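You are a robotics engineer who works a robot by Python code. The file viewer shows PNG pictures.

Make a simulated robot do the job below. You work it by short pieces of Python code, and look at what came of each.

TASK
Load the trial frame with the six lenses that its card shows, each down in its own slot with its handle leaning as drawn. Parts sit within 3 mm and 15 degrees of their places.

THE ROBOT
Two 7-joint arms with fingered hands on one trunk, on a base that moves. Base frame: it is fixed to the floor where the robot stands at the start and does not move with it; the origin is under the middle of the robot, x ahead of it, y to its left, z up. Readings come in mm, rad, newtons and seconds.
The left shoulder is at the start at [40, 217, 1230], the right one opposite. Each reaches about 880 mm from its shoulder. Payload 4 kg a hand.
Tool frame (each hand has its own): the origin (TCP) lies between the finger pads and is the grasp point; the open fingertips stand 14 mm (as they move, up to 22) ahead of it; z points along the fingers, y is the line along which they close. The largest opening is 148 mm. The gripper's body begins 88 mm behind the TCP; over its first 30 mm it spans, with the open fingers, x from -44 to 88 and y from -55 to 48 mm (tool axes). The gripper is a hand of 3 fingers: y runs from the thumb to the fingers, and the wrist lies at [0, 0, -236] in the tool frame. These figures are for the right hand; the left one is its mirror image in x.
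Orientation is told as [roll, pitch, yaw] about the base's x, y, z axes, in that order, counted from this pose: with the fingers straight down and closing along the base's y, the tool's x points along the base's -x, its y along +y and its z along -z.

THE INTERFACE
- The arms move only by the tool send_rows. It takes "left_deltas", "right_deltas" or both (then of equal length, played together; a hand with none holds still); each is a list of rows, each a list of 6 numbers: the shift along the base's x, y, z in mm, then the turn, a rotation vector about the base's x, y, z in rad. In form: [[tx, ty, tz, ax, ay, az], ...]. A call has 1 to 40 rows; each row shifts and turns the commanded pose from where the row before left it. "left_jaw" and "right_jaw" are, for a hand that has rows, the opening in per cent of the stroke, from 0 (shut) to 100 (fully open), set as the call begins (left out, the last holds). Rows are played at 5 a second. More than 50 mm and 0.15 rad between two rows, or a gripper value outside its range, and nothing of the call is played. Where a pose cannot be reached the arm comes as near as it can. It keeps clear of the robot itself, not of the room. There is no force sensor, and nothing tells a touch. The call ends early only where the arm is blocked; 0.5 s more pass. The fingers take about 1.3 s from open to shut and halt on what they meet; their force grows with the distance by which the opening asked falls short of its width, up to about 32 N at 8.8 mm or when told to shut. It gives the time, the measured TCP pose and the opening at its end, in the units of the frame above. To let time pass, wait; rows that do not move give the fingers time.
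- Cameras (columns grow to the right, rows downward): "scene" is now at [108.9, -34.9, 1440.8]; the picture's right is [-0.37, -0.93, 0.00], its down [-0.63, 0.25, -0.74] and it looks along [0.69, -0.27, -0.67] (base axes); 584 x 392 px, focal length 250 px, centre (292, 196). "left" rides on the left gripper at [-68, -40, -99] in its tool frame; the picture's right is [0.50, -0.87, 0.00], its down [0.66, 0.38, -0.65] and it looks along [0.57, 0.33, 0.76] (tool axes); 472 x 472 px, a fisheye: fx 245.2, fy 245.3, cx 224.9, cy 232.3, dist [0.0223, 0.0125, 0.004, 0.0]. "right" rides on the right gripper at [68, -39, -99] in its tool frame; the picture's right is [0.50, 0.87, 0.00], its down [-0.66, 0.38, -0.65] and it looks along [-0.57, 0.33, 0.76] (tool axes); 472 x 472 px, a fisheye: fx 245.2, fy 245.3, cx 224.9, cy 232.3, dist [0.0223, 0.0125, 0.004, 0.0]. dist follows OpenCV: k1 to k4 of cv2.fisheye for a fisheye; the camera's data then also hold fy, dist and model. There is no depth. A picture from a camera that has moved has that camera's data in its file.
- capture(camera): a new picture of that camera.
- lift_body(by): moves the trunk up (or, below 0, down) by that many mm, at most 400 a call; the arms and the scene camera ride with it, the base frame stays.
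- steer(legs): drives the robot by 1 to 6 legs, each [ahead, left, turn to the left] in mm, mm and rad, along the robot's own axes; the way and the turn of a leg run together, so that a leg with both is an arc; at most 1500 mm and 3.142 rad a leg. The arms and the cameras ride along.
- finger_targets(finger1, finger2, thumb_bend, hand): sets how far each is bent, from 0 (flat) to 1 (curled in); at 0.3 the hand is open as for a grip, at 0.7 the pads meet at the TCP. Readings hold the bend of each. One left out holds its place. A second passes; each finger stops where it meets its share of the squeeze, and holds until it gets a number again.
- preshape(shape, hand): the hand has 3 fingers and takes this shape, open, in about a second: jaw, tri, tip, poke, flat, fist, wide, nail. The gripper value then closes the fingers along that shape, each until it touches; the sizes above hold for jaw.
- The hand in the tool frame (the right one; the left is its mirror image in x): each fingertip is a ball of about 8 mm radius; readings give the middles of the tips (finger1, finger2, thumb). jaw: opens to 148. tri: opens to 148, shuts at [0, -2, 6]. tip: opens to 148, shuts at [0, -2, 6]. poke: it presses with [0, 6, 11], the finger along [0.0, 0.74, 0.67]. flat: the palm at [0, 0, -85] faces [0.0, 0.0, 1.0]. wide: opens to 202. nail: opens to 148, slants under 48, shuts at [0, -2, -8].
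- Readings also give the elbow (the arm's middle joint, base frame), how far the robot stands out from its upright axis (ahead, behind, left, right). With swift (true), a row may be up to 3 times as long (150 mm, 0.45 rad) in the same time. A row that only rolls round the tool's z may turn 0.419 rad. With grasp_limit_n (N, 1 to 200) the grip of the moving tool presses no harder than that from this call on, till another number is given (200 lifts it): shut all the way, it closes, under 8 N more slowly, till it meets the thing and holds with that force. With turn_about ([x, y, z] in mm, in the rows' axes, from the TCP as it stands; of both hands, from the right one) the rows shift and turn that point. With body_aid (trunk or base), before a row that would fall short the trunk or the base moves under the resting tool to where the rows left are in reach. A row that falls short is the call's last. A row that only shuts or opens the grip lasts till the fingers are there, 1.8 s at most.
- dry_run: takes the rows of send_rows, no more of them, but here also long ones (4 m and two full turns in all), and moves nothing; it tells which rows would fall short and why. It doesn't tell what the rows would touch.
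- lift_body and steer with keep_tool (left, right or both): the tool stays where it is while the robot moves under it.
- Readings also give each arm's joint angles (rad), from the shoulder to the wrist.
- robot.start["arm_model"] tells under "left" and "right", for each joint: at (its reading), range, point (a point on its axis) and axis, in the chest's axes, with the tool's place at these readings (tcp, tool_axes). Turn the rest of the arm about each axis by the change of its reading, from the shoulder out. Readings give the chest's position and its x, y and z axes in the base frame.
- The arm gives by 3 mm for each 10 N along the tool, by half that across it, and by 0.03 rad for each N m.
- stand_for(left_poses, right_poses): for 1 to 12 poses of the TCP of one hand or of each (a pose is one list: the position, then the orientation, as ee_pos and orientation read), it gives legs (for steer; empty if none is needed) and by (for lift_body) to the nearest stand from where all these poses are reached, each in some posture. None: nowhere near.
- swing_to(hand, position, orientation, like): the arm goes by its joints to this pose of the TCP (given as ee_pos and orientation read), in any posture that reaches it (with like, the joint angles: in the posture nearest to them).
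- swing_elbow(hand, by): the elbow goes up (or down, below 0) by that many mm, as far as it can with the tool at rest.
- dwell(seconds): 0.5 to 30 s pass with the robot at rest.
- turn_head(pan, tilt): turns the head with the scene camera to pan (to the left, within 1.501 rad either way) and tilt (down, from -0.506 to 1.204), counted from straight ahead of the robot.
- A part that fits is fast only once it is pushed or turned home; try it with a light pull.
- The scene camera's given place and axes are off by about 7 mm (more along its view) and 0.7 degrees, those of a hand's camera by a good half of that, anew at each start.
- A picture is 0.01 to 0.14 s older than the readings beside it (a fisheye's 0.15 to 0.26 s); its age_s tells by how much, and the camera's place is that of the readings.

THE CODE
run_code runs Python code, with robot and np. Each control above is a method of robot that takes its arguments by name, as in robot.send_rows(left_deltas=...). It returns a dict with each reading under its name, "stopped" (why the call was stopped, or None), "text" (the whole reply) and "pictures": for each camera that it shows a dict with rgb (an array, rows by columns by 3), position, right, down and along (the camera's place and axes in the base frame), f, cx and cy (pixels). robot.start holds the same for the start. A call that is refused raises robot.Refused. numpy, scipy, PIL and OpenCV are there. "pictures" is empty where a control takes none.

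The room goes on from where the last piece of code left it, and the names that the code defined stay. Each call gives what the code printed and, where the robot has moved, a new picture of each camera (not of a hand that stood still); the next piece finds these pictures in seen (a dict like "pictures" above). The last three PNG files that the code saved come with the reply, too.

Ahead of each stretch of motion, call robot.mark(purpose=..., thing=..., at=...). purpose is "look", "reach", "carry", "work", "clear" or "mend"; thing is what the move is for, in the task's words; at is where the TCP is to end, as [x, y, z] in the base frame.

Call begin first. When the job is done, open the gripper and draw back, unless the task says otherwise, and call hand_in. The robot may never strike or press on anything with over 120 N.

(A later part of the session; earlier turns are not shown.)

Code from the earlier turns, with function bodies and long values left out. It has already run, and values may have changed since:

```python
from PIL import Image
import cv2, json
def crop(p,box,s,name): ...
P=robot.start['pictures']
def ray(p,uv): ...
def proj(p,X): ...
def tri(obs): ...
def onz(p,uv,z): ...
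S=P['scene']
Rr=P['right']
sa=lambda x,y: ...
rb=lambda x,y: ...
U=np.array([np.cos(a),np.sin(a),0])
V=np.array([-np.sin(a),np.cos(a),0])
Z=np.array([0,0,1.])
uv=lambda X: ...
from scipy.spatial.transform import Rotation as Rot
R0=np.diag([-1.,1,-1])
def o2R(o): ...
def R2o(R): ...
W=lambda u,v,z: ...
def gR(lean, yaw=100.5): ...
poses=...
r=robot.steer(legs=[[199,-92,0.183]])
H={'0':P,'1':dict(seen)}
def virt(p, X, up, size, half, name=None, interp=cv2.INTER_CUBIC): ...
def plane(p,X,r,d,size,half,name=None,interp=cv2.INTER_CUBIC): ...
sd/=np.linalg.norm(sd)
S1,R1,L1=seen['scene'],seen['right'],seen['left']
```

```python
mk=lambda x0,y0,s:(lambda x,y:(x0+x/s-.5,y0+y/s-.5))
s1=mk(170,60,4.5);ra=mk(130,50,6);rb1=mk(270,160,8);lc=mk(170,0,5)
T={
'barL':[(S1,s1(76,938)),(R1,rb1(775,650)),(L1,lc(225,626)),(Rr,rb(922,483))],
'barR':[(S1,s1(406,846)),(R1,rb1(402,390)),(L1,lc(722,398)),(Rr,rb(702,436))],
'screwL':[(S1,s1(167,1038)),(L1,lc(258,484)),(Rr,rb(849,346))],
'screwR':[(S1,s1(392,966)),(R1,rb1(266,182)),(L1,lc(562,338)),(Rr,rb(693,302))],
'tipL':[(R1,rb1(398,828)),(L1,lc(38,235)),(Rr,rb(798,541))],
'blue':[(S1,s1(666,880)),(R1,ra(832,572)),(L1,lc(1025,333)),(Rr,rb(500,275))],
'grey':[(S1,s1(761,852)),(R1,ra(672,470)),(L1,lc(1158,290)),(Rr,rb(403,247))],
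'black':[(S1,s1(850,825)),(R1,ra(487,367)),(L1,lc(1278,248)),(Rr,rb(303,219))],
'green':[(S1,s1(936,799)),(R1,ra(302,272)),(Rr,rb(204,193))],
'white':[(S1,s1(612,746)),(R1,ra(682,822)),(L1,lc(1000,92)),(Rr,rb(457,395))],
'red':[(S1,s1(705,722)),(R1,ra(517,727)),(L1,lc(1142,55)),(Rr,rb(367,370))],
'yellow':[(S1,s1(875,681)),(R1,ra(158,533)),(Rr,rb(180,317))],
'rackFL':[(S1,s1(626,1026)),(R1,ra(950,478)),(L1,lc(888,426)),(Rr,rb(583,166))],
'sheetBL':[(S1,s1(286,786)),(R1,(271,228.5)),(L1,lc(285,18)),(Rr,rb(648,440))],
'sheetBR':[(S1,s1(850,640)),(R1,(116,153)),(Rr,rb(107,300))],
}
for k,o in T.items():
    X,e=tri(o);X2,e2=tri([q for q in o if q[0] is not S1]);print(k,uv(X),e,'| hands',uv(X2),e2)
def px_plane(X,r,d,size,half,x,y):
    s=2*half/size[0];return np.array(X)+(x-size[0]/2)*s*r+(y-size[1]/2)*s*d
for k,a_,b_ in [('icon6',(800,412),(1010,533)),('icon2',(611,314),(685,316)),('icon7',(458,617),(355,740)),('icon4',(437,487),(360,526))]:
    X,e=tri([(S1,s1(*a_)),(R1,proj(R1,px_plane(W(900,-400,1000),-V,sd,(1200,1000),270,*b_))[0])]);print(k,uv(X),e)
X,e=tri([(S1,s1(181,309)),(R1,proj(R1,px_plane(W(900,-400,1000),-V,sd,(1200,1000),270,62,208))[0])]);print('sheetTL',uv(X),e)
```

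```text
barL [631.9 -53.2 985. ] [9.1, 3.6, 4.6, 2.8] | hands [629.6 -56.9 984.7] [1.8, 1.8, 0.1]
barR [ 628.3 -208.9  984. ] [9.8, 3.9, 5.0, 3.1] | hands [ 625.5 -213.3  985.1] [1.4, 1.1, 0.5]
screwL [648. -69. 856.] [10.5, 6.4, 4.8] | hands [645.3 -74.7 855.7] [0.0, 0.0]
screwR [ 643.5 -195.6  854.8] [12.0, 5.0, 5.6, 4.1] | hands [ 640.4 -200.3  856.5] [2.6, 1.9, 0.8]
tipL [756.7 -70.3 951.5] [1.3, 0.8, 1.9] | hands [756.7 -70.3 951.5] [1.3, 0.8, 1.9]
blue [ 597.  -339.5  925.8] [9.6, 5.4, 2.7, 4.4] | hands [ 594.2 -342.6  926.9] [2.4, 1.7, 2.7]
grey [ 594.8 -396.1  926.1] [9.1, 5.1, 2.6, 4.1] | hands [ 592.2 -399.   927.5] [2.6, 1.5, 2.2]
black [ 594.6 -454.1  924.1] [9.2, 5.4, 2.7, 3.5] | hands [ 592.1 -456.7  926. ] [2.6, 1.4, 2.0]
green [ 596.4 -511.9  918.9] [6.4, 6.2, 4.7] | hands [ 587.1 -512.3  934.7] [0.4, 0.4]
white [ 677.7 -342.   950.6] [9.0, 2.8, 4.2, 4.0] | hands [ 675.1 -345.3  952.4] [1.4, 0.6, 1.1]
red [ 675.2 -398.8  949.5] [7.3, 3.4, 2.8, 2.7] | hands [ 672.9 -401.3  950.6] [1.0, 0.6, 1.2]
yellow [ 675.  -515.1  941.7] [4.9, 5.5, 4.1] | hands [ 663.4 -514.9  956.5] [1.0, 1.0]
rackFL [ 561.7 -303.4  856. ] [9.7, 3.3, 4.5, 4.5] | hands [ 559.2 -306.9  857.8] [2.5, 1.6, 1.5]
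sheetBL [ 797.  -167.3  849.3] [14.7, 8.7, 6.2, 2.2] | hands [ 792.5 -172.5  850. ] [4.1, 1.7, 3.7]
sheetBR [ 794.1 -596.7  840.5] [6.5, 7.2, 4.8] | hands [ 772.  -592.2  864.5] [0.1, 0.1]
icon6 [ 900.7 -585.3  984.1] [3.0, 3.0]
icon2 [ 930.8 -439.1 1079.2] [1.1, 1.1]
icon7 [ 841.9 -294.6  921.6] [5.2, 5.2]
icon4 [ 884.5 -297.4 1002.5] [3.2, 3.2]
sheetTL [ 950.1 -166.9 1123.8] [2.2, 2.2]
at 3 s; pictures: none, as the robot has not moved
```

```python
st={}
def upd(r):
    for h in ('left','right'):
        if h+'_ee_pos' in r: st[h]=(np.array(r[h+'_ee_pos'],float),o2R(r[h+'_orientation']))
    st['r']=r
upd(r)
cmd={h:st[h] for h in ('left','right')}
def camfor(h,p,R):
    ref=P[h];p0=np.array(robot.start[h+'_ee_pos']);Q0=o2R(robot.start[h+'_orientation'])
    M=R@Q0.T;c=dict(ref);c['position']=p+M@(ref['position']-p0)
    for k in('right','down','along'):c[k]=M@ref[k]
    return c
def path(start,way,step=35,ang=0.12,n=None,ease=True):
    # smooth path through waypoints [(p,R)...]; returns rows
    from scipy.interpolate import PchipInterpolator
    from scipy.spatial.transform import Slerp
    pts=[start]+list(way)
    L=[max(np.linalg.norm(b[0]-a[0])/step,Rot.from_matrix(b[1]@a[1].T).magnitude()/ang,1e-3) for a,b in zip(pts,pts[1:])]
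    s=np.r_[0,np.cumsum(L)]
    if n is None: n=int(np.ceil(s[-1]*(1.25 if ease else 1)))+(1 if ease else 0)
    t=np.linspace(0,1,n+1)
    if ease: t=0.55*t+0.45*(1-np.cos(np.pi*t))/2
    t=np.clip(t*s[-1],0,s[-1])
    Pp=PchipInterpolator(s,np.array([q[0] for q in pts]))(t)
    Rs=Slerp(s,Rot.from_matrix([q[1] for q in pts]))(t)
    return [list(map(float,np.r_[Pp[i+1]-Pp[i],(Rs[i+1]*Rs[i].inv()).as_rotvec()])) for i in range(n)]
def go(right=None,left=None,dry=False,n=None,step=35,ang=0.12,ease=True,**kw):
    w={h:x for h,x in(('right',right),('left',left)) if x}
    if n is None: n=max(len(path(cmd[h],x,step,ang,None,ease)) for h,x in w.items())
    args={h+'_deltas':path(cmd[h],x,step,ang,n,ease) for h,x in w.items()}
    if dry: return robot.dry_run(**args)['text']
    r=robot.send_rows(**args,**kw);upd(r)
    for h,x in w.items():
        cmd[h]=x[-1]
        print(h,'n',n,'at',uv(st[h][0]),'err',uv(st[h][0]-cmd[h][0]),'rot err deg',np.degrees(np.array([U,V,Z])@Rot.from_matrix(st[h][1]@cmd[h][1].T).as_rotvec()).round(2),'gap',r[h+'_finger_gap'])
    if r['stopped']: print('STOPPED',r['stopped'],r['text'])
    return r
Rl=Rot.from_rotvec(-U*np.radians(75)).as_matrix()@o2R([0,0,np.radians(10.5)])
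Rl=Rot.from_rotvec(Z*np.radians(-6)).as_matrix()@Rl
c=camfor('left',np.zeros(3),Rl);pl=W(616,95,1010)-c['position'];print('left tcp',uv(pl),'wrist',uv(pl-236*Rl[:,2]))
c=camfor('left',pl,Rl)
print(proj(c,[W(612,-103,957),W(612,-167,957),W(612,-103,1060),W(612,-167,1060),W(612,-103,930),W(592,-457,926),W(674,-400,950)]).round())
Rlook=gR(0,10.5+35);plook=W(770,-520,1030)
c=camfor('right',plook,Rlook);print(uv(c['position']),proj(c,[W(900,-585,984),W(870,-510,950),W(842,-295,921),W(884,-297,1002),W(592,-457,926),W(674,-400,950)]).round())
print(go(right=[(plook,Rlook)],left=[(W(580,20,1120),Rot.from_rotvec(-U*np.radians(45)).as_matrix()@o2R([0,0,np.radians(8)])),(pl,Rl)],dry=True))
plane(S1,W(1000,-400,1130),-V,-Z,(1200,500),240,'a.png');plane(R1,W(1000,-400,1130),-V,-Z,(1200,500),240,'b.png');
```

```text
left tcp [539.3  16.4 944.6] wrist [ 563.1  243.1 1005.7]
[[213.  37.]
 [227.  27.]
 [345. -24.]
 [328. -20.]
 [185.  55.]
 [243.  27.]
 [227. -14.]]
[ 736.4 -591.2 1130.6] [[ 43. 183.]
 [134. 212.]
 [245. 298.]
 [218. 352.]
 [410. 146.]
 [357. 226.]]
every row is in reach
left fingertips at the last pose, as now bent (base frame): [[598.0, 126.0, 904.0], [456.0, 115.0, 904.0], [530.0, 89.0, 1023.0]]
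right fingertips at the last pose, as now bent (base frame): [[771.0, -392.0, 1025.0], [871.0, -291.0, 1025.0], [909.0, -428.0, 1025.0]]
at 3 s; pictures: scene, a.png, b.png
```

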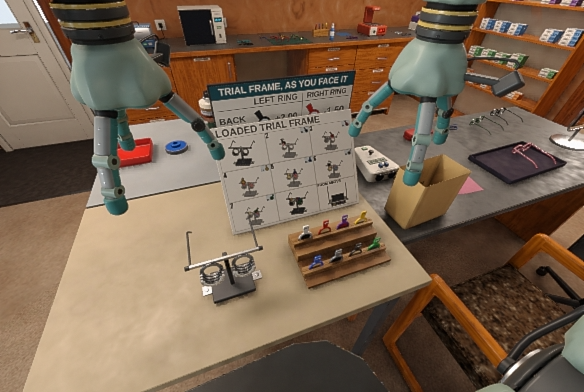

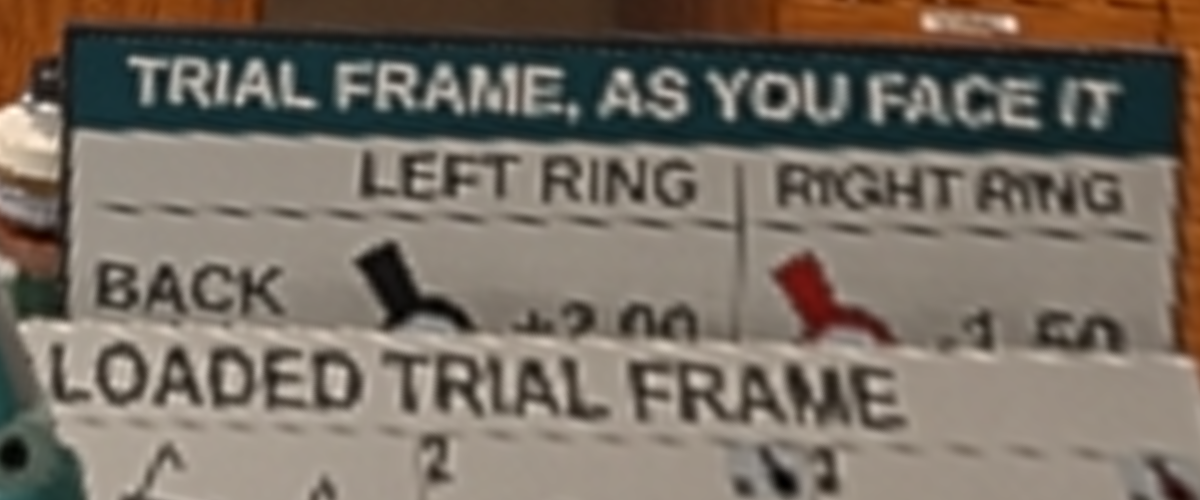

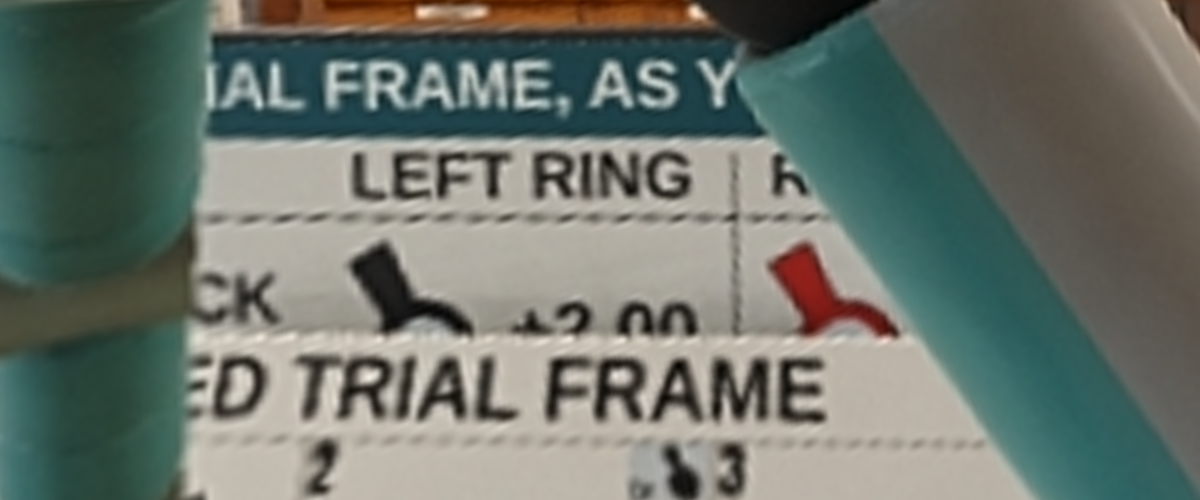

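```python
def align(a,b):
    a=a/np.linalg.norm(a);b=b/np.linalg.norm(b);ax=np.cross(a,b);return Rot.from_rotvec(ax/np.linalg.norm(ax)*np.arccos(a@b)).as_matrix()
cp=W(615,100,1015)
Rl=Rot.from_rotvec(-U*np.radians(62)).as_matrix()@o2R([0,0,np.radians(10.5)])
c=camfor('left',np.zeros(3),Rl)
Rl=align(ray(c,(235,100))[1],W(610,-120,980)-cp)@Rl
c=camfor('left',np.zeros(3),Rl);pl=cp-c['position'];print('left tcp',uv(pl),'wrist',uv(pl-236*Rl[:,2]),'palm',uv(pl-88*Rl[:,2]))
c=camfor('left',pl,Rl)
print(proj(c,[W(612,-103,957),W(612,-167,957),W(612,-103,1040),W(612,-167,1040),W(612,-103,930),W(592,-457,926),W(674,-400,950)]).round())
Rlook=gR(0,10.5+10);plook=W(770,-540,1030)
c=camfor('right',plook,Rlook);print(uv(c['position']),proj(c,[W(900,-585,984),W(870,-510,950),W(842,-295,921),W(884,-297,1002),W(592,-457,926),W(674,-400,950)]).round())
from scipy.spatial.transform import Slerp
def mid(Ra,Rb,t): return Slerp([0,1],Rot.from_matrix([Ra,Rb]))(t).as_matrix()
lw=[(W(585,15,1110),mid(cmd['left'][1],Rl,.55)),(pl,Rl)]
print(go(right=[(plook,Rlook)],left=lw,dry=True))
```

```text
left tcp [561.6  -4.5 964.3] wrist [526.  227.4 990.2] palm [548.3  82.  973.9]
[[207. 112.]
 [221. 104.]
 [301.  68.]
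 [293.  70.]
 [180. 127.]
 [237. 104.]
 [225.  65.]]
[ 709.5 -590.3 1130.6] [[ 98. 251.]
 [185. 246.]
 [318. 288.]
 [306. 347.]
 [421.  81.]
 [398. 185.]]
every row is in reach
left fingertips at the last pose, as now bent (base frame): [[620.0, 121.0, 923.0], [486.0, 74.0, 924.0], [559.0, 86.0, 1046.0]]
right fingertips at the last pose, as now bent (base frame): [[773.0, -376.0, 1025.0], [906.0, -326.0, 1025.0], [882.0, -466.0, 1025.0]]
at 3 s; pictures: scene
```

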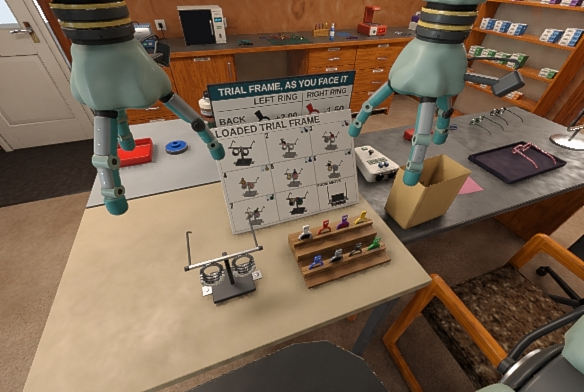

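```python
pl=pl+15*V
Rlook=Rot.from_rotvec(-V*np.radians(25)).as_matrix()@gR(0,10.5+10);plook=W(790,-545,1035)
c=camfor('right',plook,Rlook);print(uv(c['position']),uv(Rlook[:,2]*100),proj(c,[W(900,-585,984),W(870,-510,950),W(842,-295,921),W(884,-297,1002),W(592,-457,926),W(674,-400,950)]).round())
lw=[(W(585,25,1110),mid(cmd['left'][1],Rl,.55)),(pl,Rl)]
t=go(right=[(plook,Rlook)],left=lw,dry=True);print(t)
if t.startswith('every row'):
    robot.mark(purpose='look',thing='card step 6 and the slots of the trial frame',at=list(plook))
    r=go(right=[(plook,Rlook)],left=lw,right_jaw=27,left_jaw=8)
    print(r['text'])
```

```text
[ 692.6 -595.3 1100.6] [ 42.3   0.  -90.6] [[139. 189.]
 [228. 192.]
 [356. 255.]
 [326. 310.]
 [541.  77.]
 [469. 189.]]
every row is in reach
left fingertips at the last pose, as now bent (base frame): [[618.0, 136.0, 923.0], [484.0, 89.0, 924.0], [556.0, 101.0, 1046.0]]
right fingertips at the last pose, as now bent (base frame): [[803.0, -376.0, 998.0], [923.0, -328.0, 1057.0], [904.0, -468.0, 1037.0]]
right n 17 at [ 787.9 -543.9 1036.3] err [-2.1  1.1  1.3] rot err deg [ 0.03  0.31 -0.04] gap 40.7
left n 17 at [562.2  13.1 964.5] err [0.6 2.5 0.2] rot err deg [-0.2  -0.23  0.24] gap 12.3
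t: 7.4
left_ee_pos: [550.4, 115.3, 964.5]
left_orientation: [-1.465, 0.01, 0.341]
left_finger_gap: 12.3
left_shape: jaw
left_bend: [0.67, 0.67, 0.67]
left_fingertips: [[-12.1, 7.3, 6.1], [11.7, 7.0, 5.7], [-0.2, -13.7, 5.9]]
left_joint angles: [0.269, 1.045, -0.737, 2.012, -0.857, 0.77, -1.826]
left_elbow: [226.9, 460.6, 1043.2]
right_ee_pos: [873.8, -391.2, 1036.3]
right_orientation: [-0.079, -0.424, 0.374]
right_finger_gap: 40.7
right_shape: jaw
right_bend: [0.59, 0.59, 0.59]
right_fingertips: [[24.4, 14.6, 6.3], [-23.9, 13.4, 6.1], [0.1, -28.6, 6.0]]
right_joint angles: [-0.972, 2.18, 0.686, 1.553, -1.681, 0.963, 1.632]
right_elbow: [533.7, -527.3, 1339.5]
left joints allow a turn about the tool's z of: [1.396, -6.109]
right joints allow a turn about the tool's z of: [1.396, -4.538]
trunk travel left (down, up): [-400.0, 106.0]
robot x, y, heading: [205.4, -71.3, 0.179]
stands out: [638.0, 276.0, 602.0, 582.0]
chest position: [210.6, -73.1, 1229.0]
chest axes: [[0.9834, 0.1813, -0.0034], [-0.1813, 0.9834, 0.0002], [0.0034, 0.0004, 1.0]]
head pan, tilt: [-0.377, 0.735]
at 7 s; pictures: scene, right, left
```

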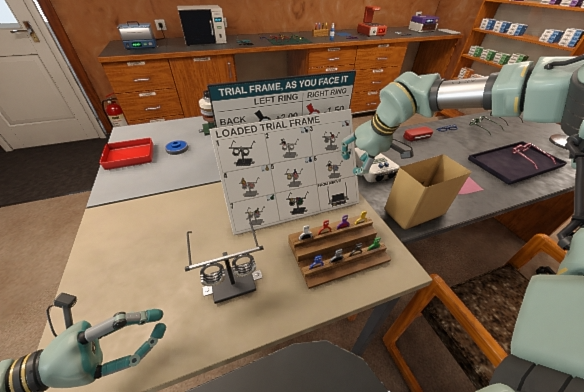

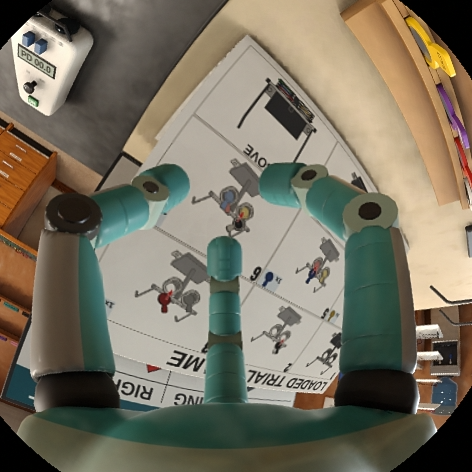

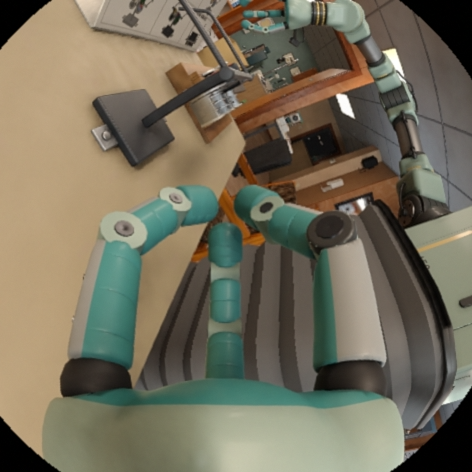

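```python
H['2']=dict(seen);S2,R2,L2=seen['scene'],seen['right'],seen['left']
plane(R2,W(880,-500,980),-V,sd,(1200,1000),150,'a.png')
virt(R2,R2['position']+ray(R2,(236,208))[1]*210,Z,900,45,'b.png')
virt(L2,W(615,-125,965),Z,1000,60,'c.png');
```

```text
at 7 s; pictures: a.png, b.png, c.png
```

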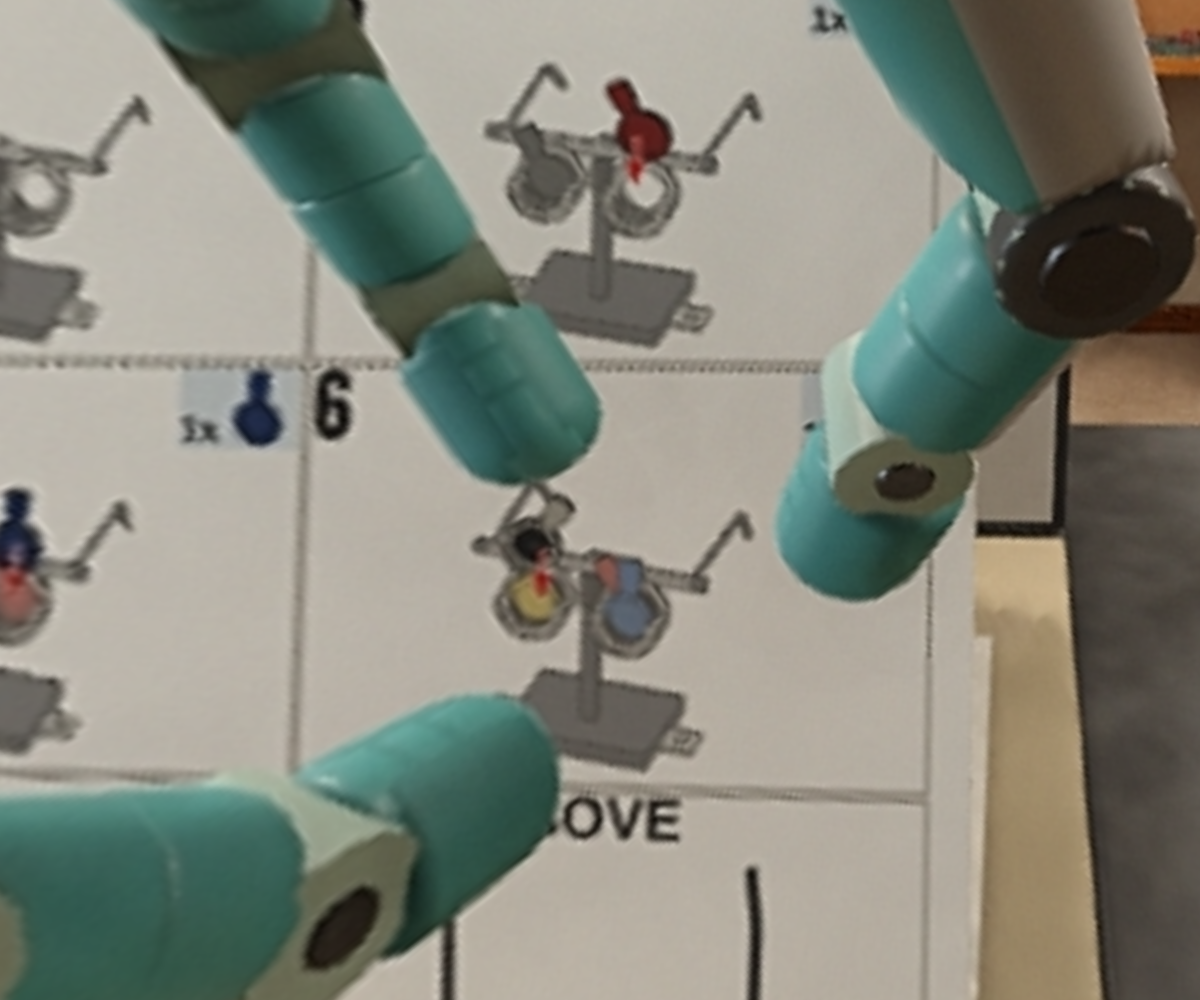

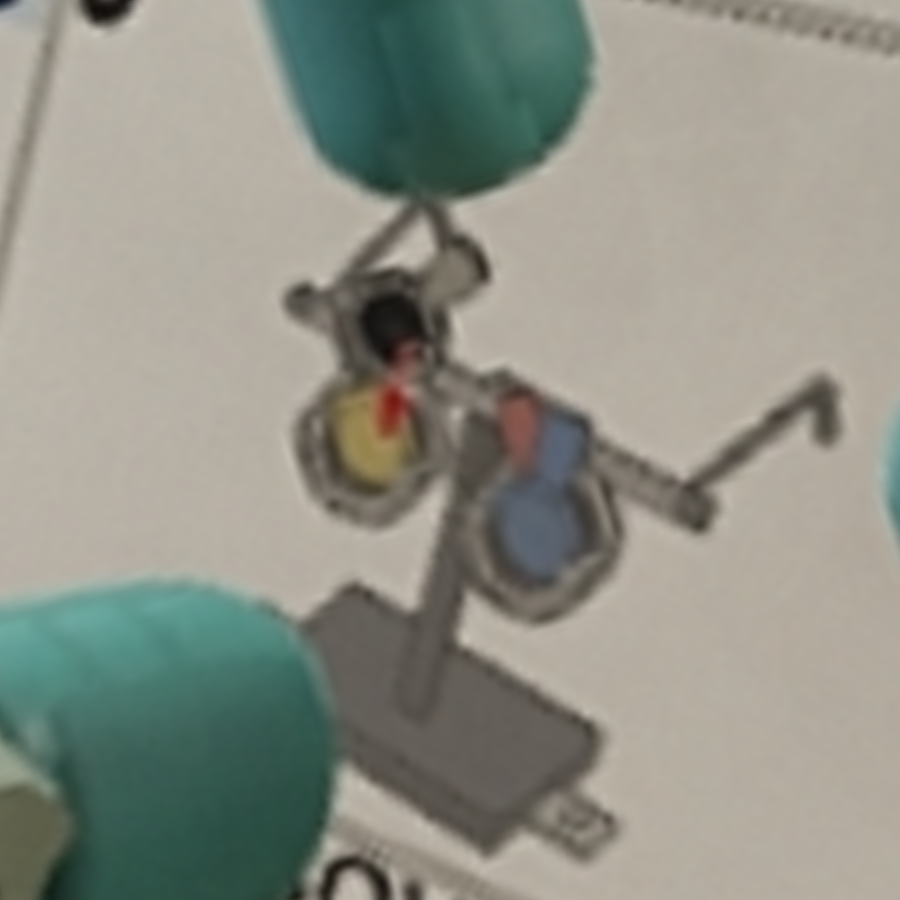

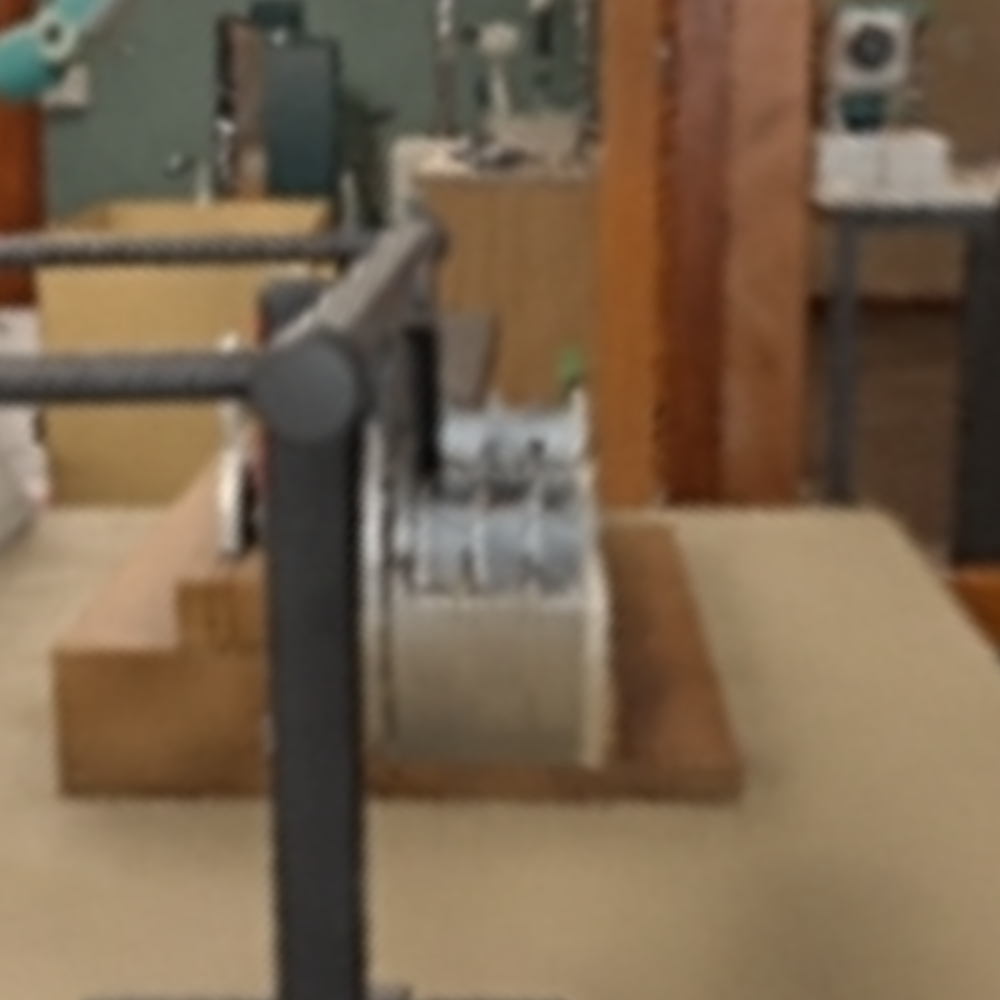

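```python
virt(R2,R2['position']+ray(R2,(290,102))[1]*230,U,1000,50,'a.png')
im=Image.fromarray(R2['rgb']).crop((215,180,265,245)).rotate(180).resize((900,1170),Image.NEAREST);im.save('b.png')
caps=[robot.capture(camera='right')['pictures']['right'] for i in range(1)]
print(R2['rgb'][224:238,225:240].mean(2).round().astype(int))
print('red',R2['rgb'][298,165],'blue icon',R2['rgb'][279,268],'paper',R2['rgb'][215,280])
crop(S2,(290,205,395,280),10,'c.png')
```

```text
[[177 175 164 151 139 133 130  84  73  83  28  23  29  33  29]
 [176 151 135 113  98 100 106  98  97  85  37  25  24  26  25]
 [169  77  82 101 112 111 115 113 105  83  50  27  23  24  24]
 [146  49  83 112 115 112 114 114  96  74  79  41  25  23  23]
 [153  50  80 112 116 113 111  98  80  63  52  71  63  54  57]
 [166  69  72 100 116 110 109 106 108 101  63  74  68  62  70]
 [172 108  70  81 106 100 120 146 167 169 124  77  62  62  63]
 [177 154  80  55  74  83 162 178 180 182 184 183 163 131 100]
 [176 173 144 101  72  90 166 179 178 179 175 145 117  93  80]
 [174 180 170 122  73  95 168 181 170 150 129 104  87  89 113]
 [173 180 177 126  73  90 157 158 137 114  92  96 106 128 155]
 [157 167 164 123  76  77 123 107  90  91 103 137 163 178 176]
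 [ 67  74  94 100  86  68  85  79  96 139 172 173 175 175 174]
 [ 55  56  65  69  73  78  71  95 137 174 181 178 174 173 171]]
red [120  51  47] blue icon [29 39 64] paper [184 177 166]
at 7 s; pictures: a.png, b.png, c.png
```

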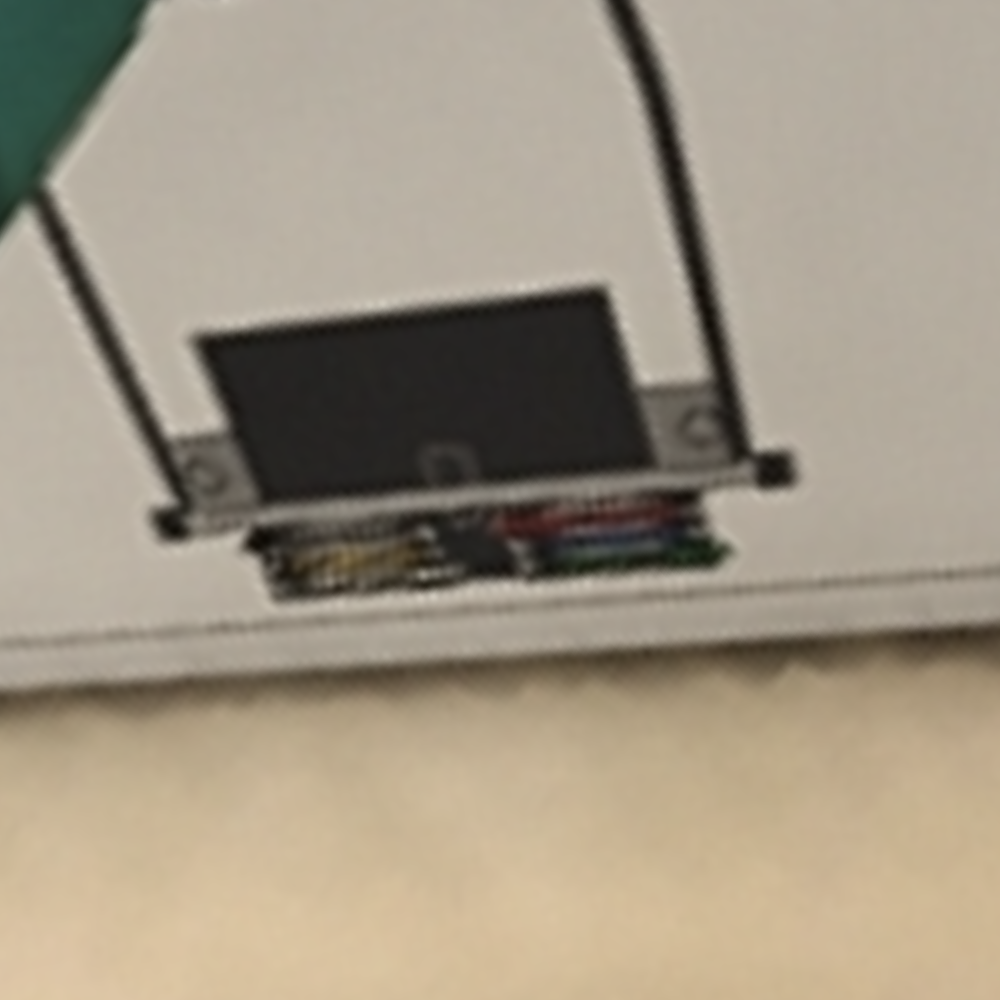

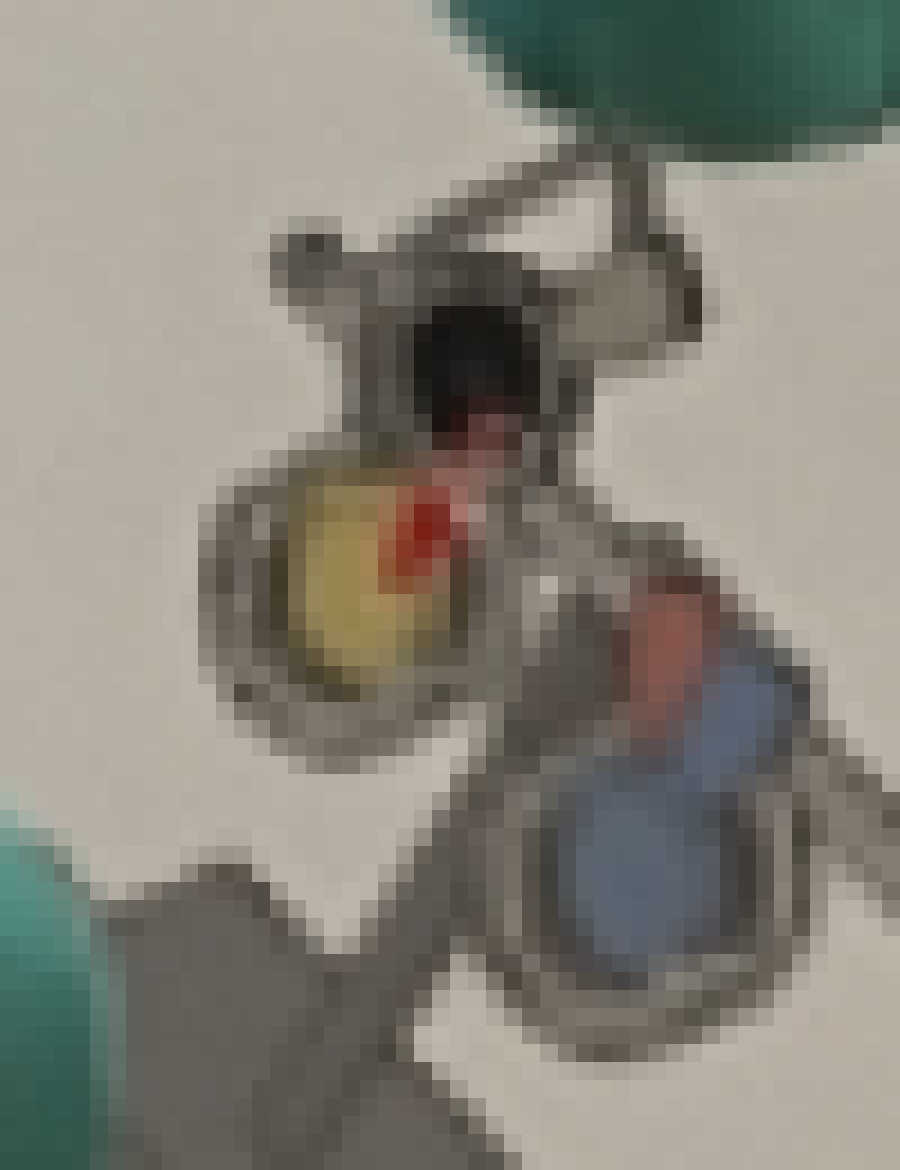

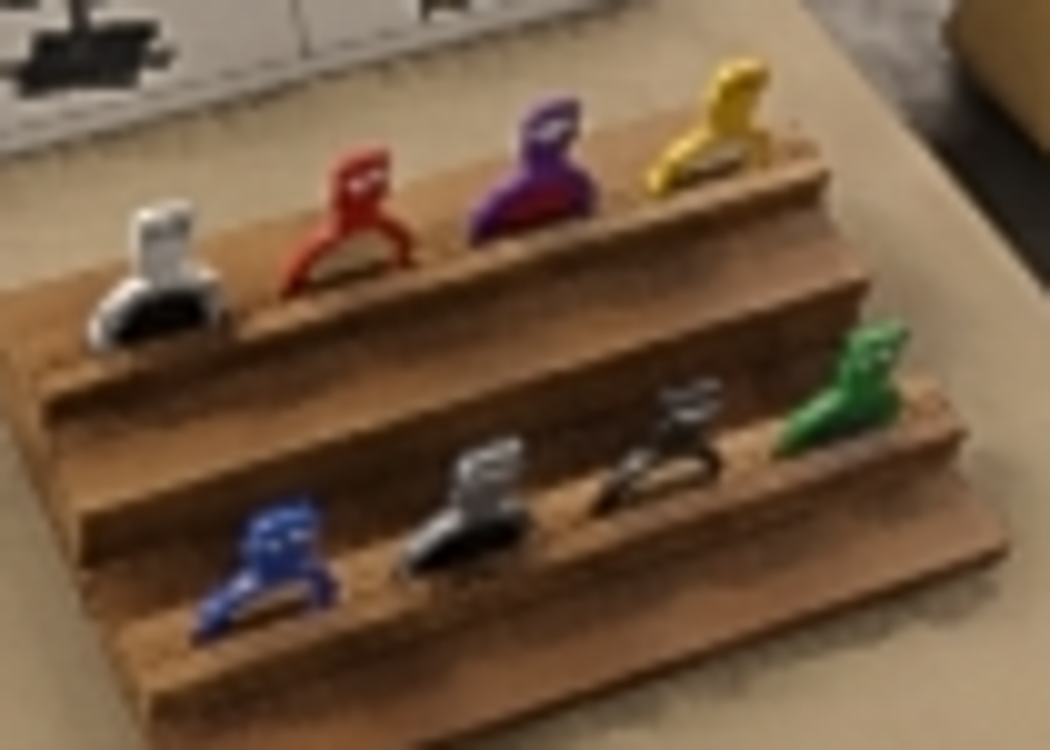

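```python
def col(p,x,y,r=0): return p['rgb'][int(round(y))-r:int(round(y))+r+1,int(round(x))-r:int(round(x))+r+1].reshape(-1,3).mean(0).round()
def pp(x,y): return proj(R2,px_plane(W(880,-500,980),-V,sd,(1200,1000),150,x,y))[0]
for k,q in {'red handle':(622,97),'red disc':(655,128),'lens6 handle':(556,511),'blue icon':(258,425),'blue step5':(16,505),'paper':(800,660),'paper3':(700,60),'faded blue':(628,612),'faded yellow':(525,600),'faded black':(545,178),'faded red':(607,572)}.items(): print(k,col(R2,*pp(*q)))
sc=mk(290,205,10)
for k,q in {'white':(160,262),'red':(358,208),'grey':(485,488),'yellow':(733,122),'blue':(280,560),'green':(865,375)}.items(): print('real',k,col(S2,*sc(*q)), col(S1,*sc(*q)))
for k,q in {'white':(460,372),'red':(370,348),'grey':(406,226),'yellow':(183,296),'blue':(502,254)}.items(): print('real R',k,col(Rr,*rb(*q)))
for k,q in {'card red':(797,275),'card black':(378,272),'card paper':(600,260)}.items(): print(k,col(R1,*proj(R1,px_plane(W(1000,-400,1130),-V,-Z,(1200,500),240,*q))[0]))
plane(R1,W(860,-450,940),-V,sd,(1300,900),170,'a.png',cv2.INTER_LANCZOS4);
```

```text
red handle [93. 34. 31.]
red disc [89. 30. 27.]
lens6 handle [125. 118. 105.]
blue icon [33. 43. 72.]
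blue step5 [24. 32. 54.]
paper [180. 172. 159.]
paper3 [185. 181. 170.]
faded blue [ 90. 100. 111.]
faded yellow [151. 133.  80.]
faded black [87. 84. 77.]
faded red [132.  86.  77.]
real white [127. 119. 111.] [123. 112. 102.]
real red [103.  17.   8.] [99. 17.  8.]
real grey [70. 62. 57.] [78. 70. 63.]
real yellow [131.  94.  20.] [139. 100.  23.]
real blue [31. 39. 79.] [34. 44. 85.]
real green [39. 76. 33.] [47. 83. 38.]
real R white [163. 157. 145.]
real R red [139.  26.  16.]
real R grey [96. 95. 92.]
real R yellow [164. 124.  13.]
real R blue [ 40.  66. 132.]
card red [144.  32.  26.]
card black [34. 33. 33.]
card paper [175. 170. 160.]
at 7 s; pictures: a.png
```

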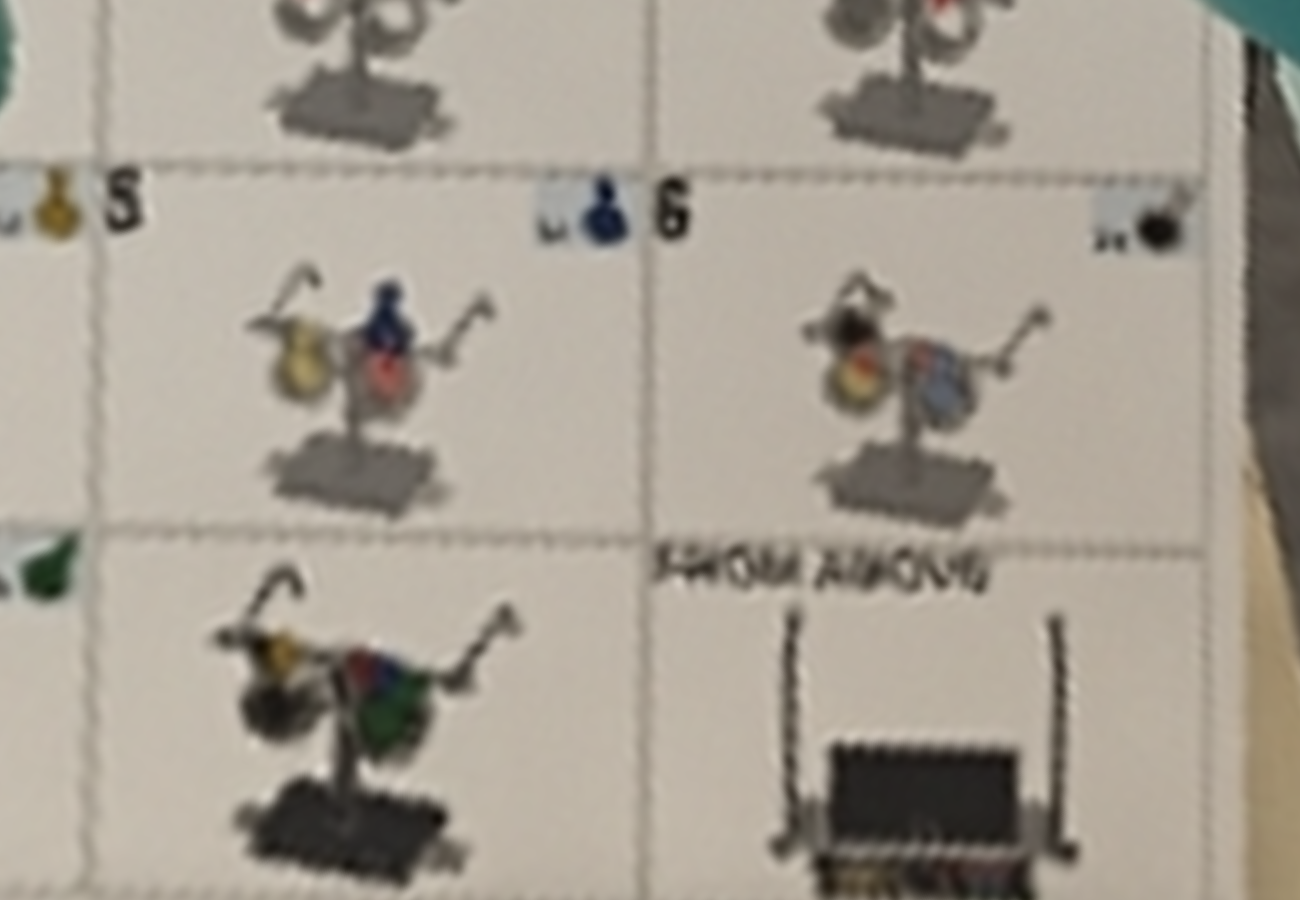

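```python
YAW=99.5
w=[(W(680,-490,1030),mid(cmd['right'][1],gR(0,YAW),.6)),(W(590,-457,970),gR(0,YAW))]
t=go(right=w,dry=True);print(t)
if t.startswith('every row'):
    robot.mark(purpose='reach',thing='black lens',at=list(W(590,-457,922)))
    r=go(right=w,right_jaw=27)
    print(r['right_joint angles'],r['right_elbow'])
```

```text
every row is in reach
right fingertips at the last pose, as now bent (base frame): [[652.0, -367.0, 965.0], [644.0, -320.0, 965.0], [689.0, -337.0, 965.0]]
right n 16 at [ 587.9 -456.6  972.9] err [-2.1  0.4  2.9] rot err deg [-0.11  0.29 -0.15] gap 40.7
[-0.841, 2.183, 0.478, 2.105, -1.744, 1.162, 0.581] [516.2, -531.0, 1357.0]
at 11 s; pictures: scene, right
```

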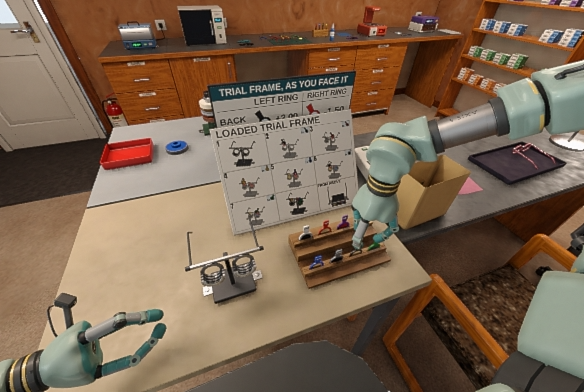

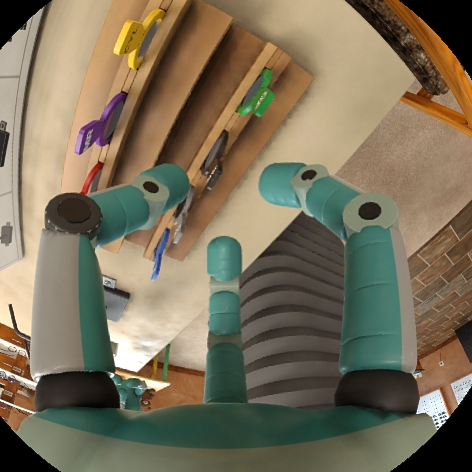

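```python
H['3']=dict(seen);R3=seen['right'];S3=seen['scene']
r=robot.capture(camera='left');L3=r['pictures']['left'];print(r['text'][:600]);print(uv(R3['position']))
crop(R3,(160,50,300,290),5,'a.png')
crop(R3,(60,0,200,200),6,'b.png')
crop(S3,(290,195,410,290),9,'c.png')
```

```text
taken
[ 627.7 -523.6 1070.4]
at 11 s; pictures: a.png, b.png, c.png
```

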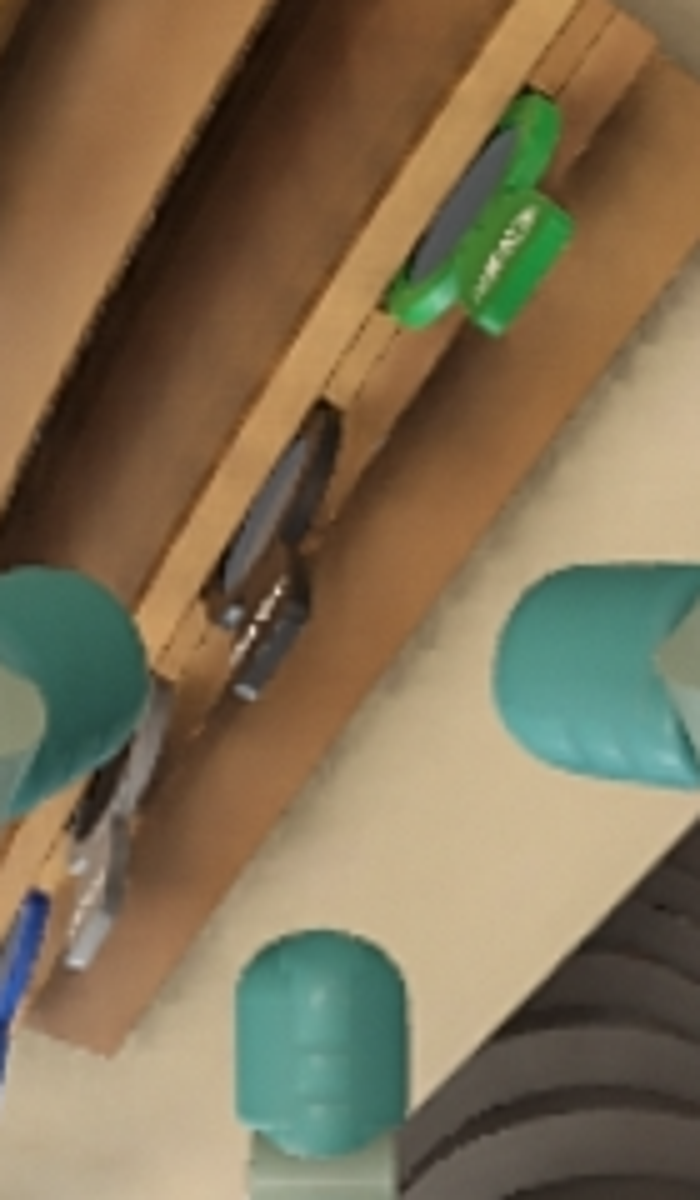

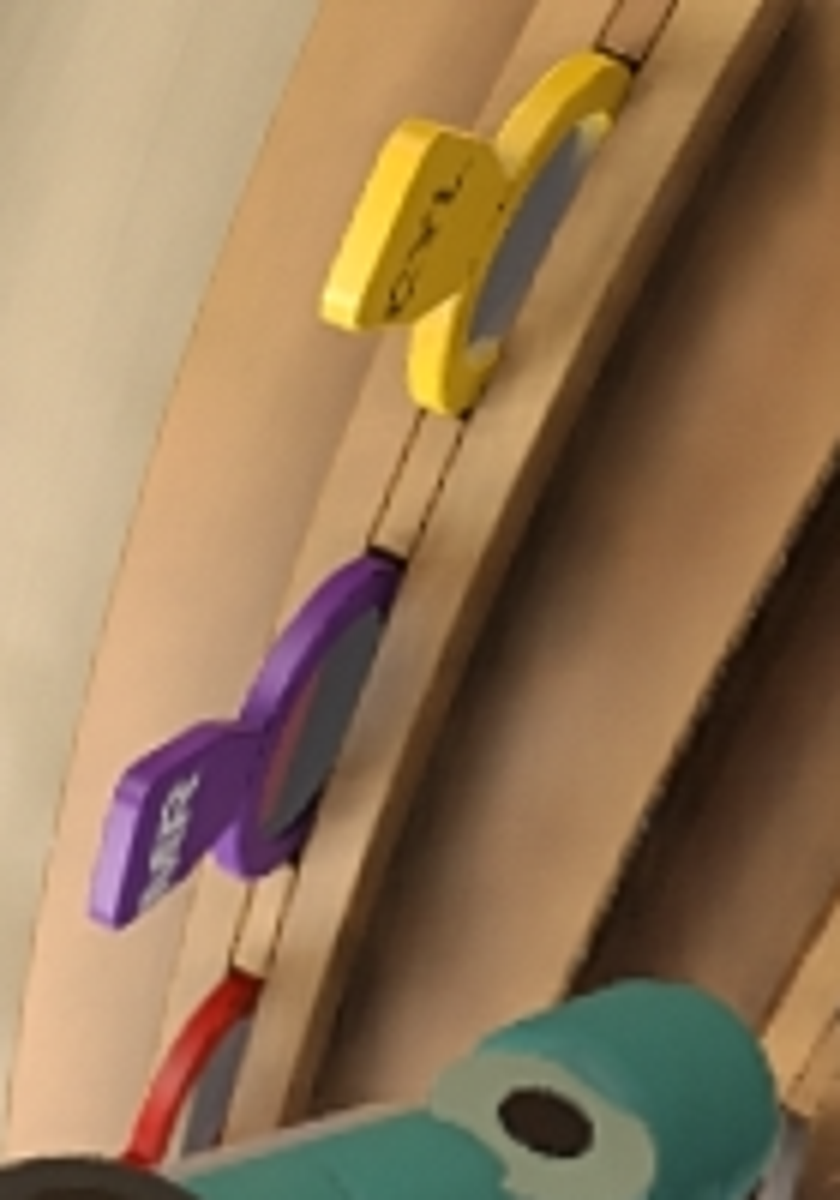

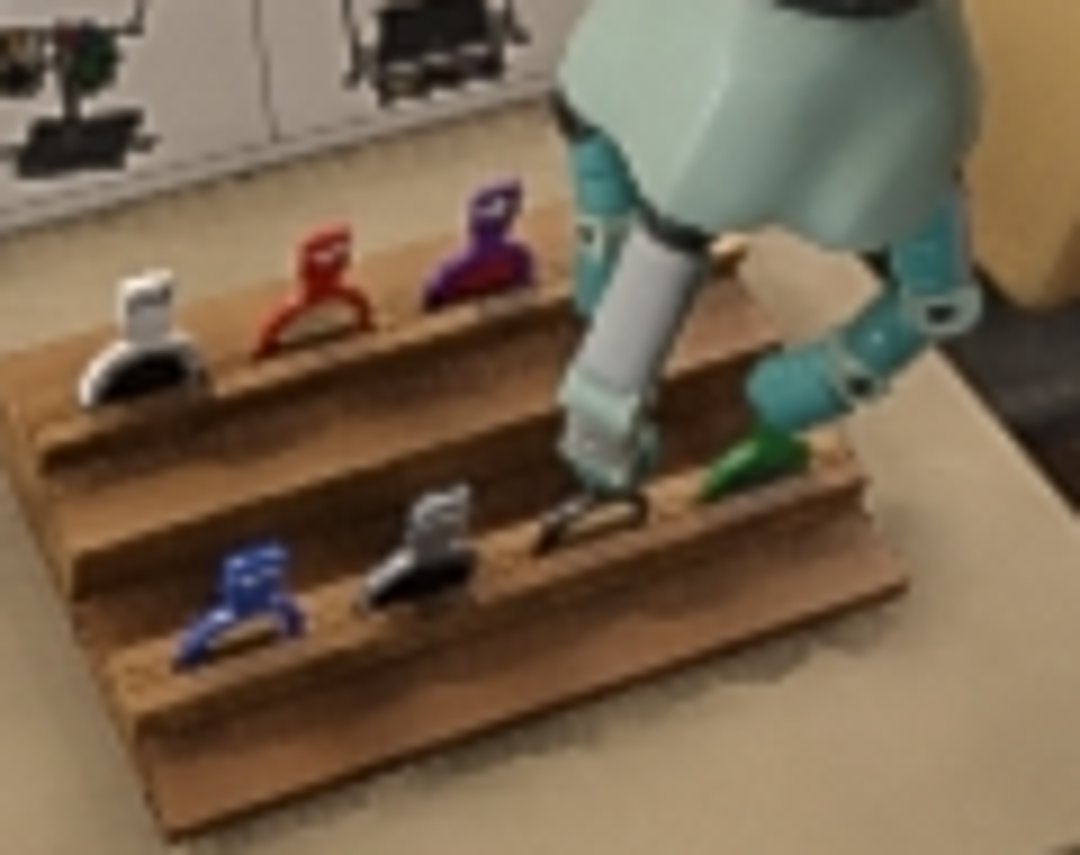

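```python
from scipy.optimize import least_squares
from PIL import ImageDraw
for p_,nm in [(S,'scene'),(S1,'scene'),(S2,'scene'),(S3,'scene'),(Rr,'right'),(R1,'right'),(R2,'right'),(R3,'right'),(L1,'left'),(L2,'left'),(L3,'left')]: p_['cam']=nm
def corr(p,x):
    M=np.array([p['right'],p['down'],p['along']]).T
    c=dict(p);c['position']=p['position']+M@x[:3];M2=M@Rot.from_rotvec(x[3:]).as_matrix()
    c['right'],c['down'],c['along']=M2.T;return c
r3a=mk(160,50,5);r3b=mk(60,0,6)
T['green'].append((R3,r3a(523,272)));T['black'].append((R3,r3a(274,648)));T['grey'].append((R3,r3a(94,937)))
T['yellow'].append((R3,r3b(377,223)))
T['purple']=[(S1,s1(790,700)),(R1,ra(340,634)),(Rr,rb(270,346)),(R3,r3b(118,845))]
def show(p,pts,box,s,name,colr=(255,0,0)):
    im=Image.fromarray(p['rgb']).crop(box);im=im.resize((im.width*s,im.height*s),Image.BICUBIC);d=ImageDraw.Draw(im)
    for q in proj(p,pts):
        x,y=(q[0]+.5-box[0])*s,(q[1]+.5-box[1])*s;d.ellipse([x-2,y-2,x+2,y+2],fill=colr)
    im.save(name)
def sphere(p,X,rad,n=24):
    f=X-p['position'];f/=np.linalg.norm(f);a=np.cross(f,Z);a/=np.linalg.norm(a);b=np.cross(f,a)
    return [X]+[X+rad*(np.cos(t)*a+np.sin(t)*b) for t in np.linspace(0,2*np.pi,n,endpoint=False)]
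pt,Rt=st['right'];tips=[pt+Rt@np.array(t) for t in st['r']['right_fingertips']]
show(R3,sum([sphere(R3,t,8) for t in tips],[]),(120,140,330,300),6,'a.png')
crop(R2,(380,0,472,200),6,'b.png')
crop(L2,(80,0,290,180),6,'c.png')
```

```text
at 11 s; pictures: a.png, b.png, c.png
```

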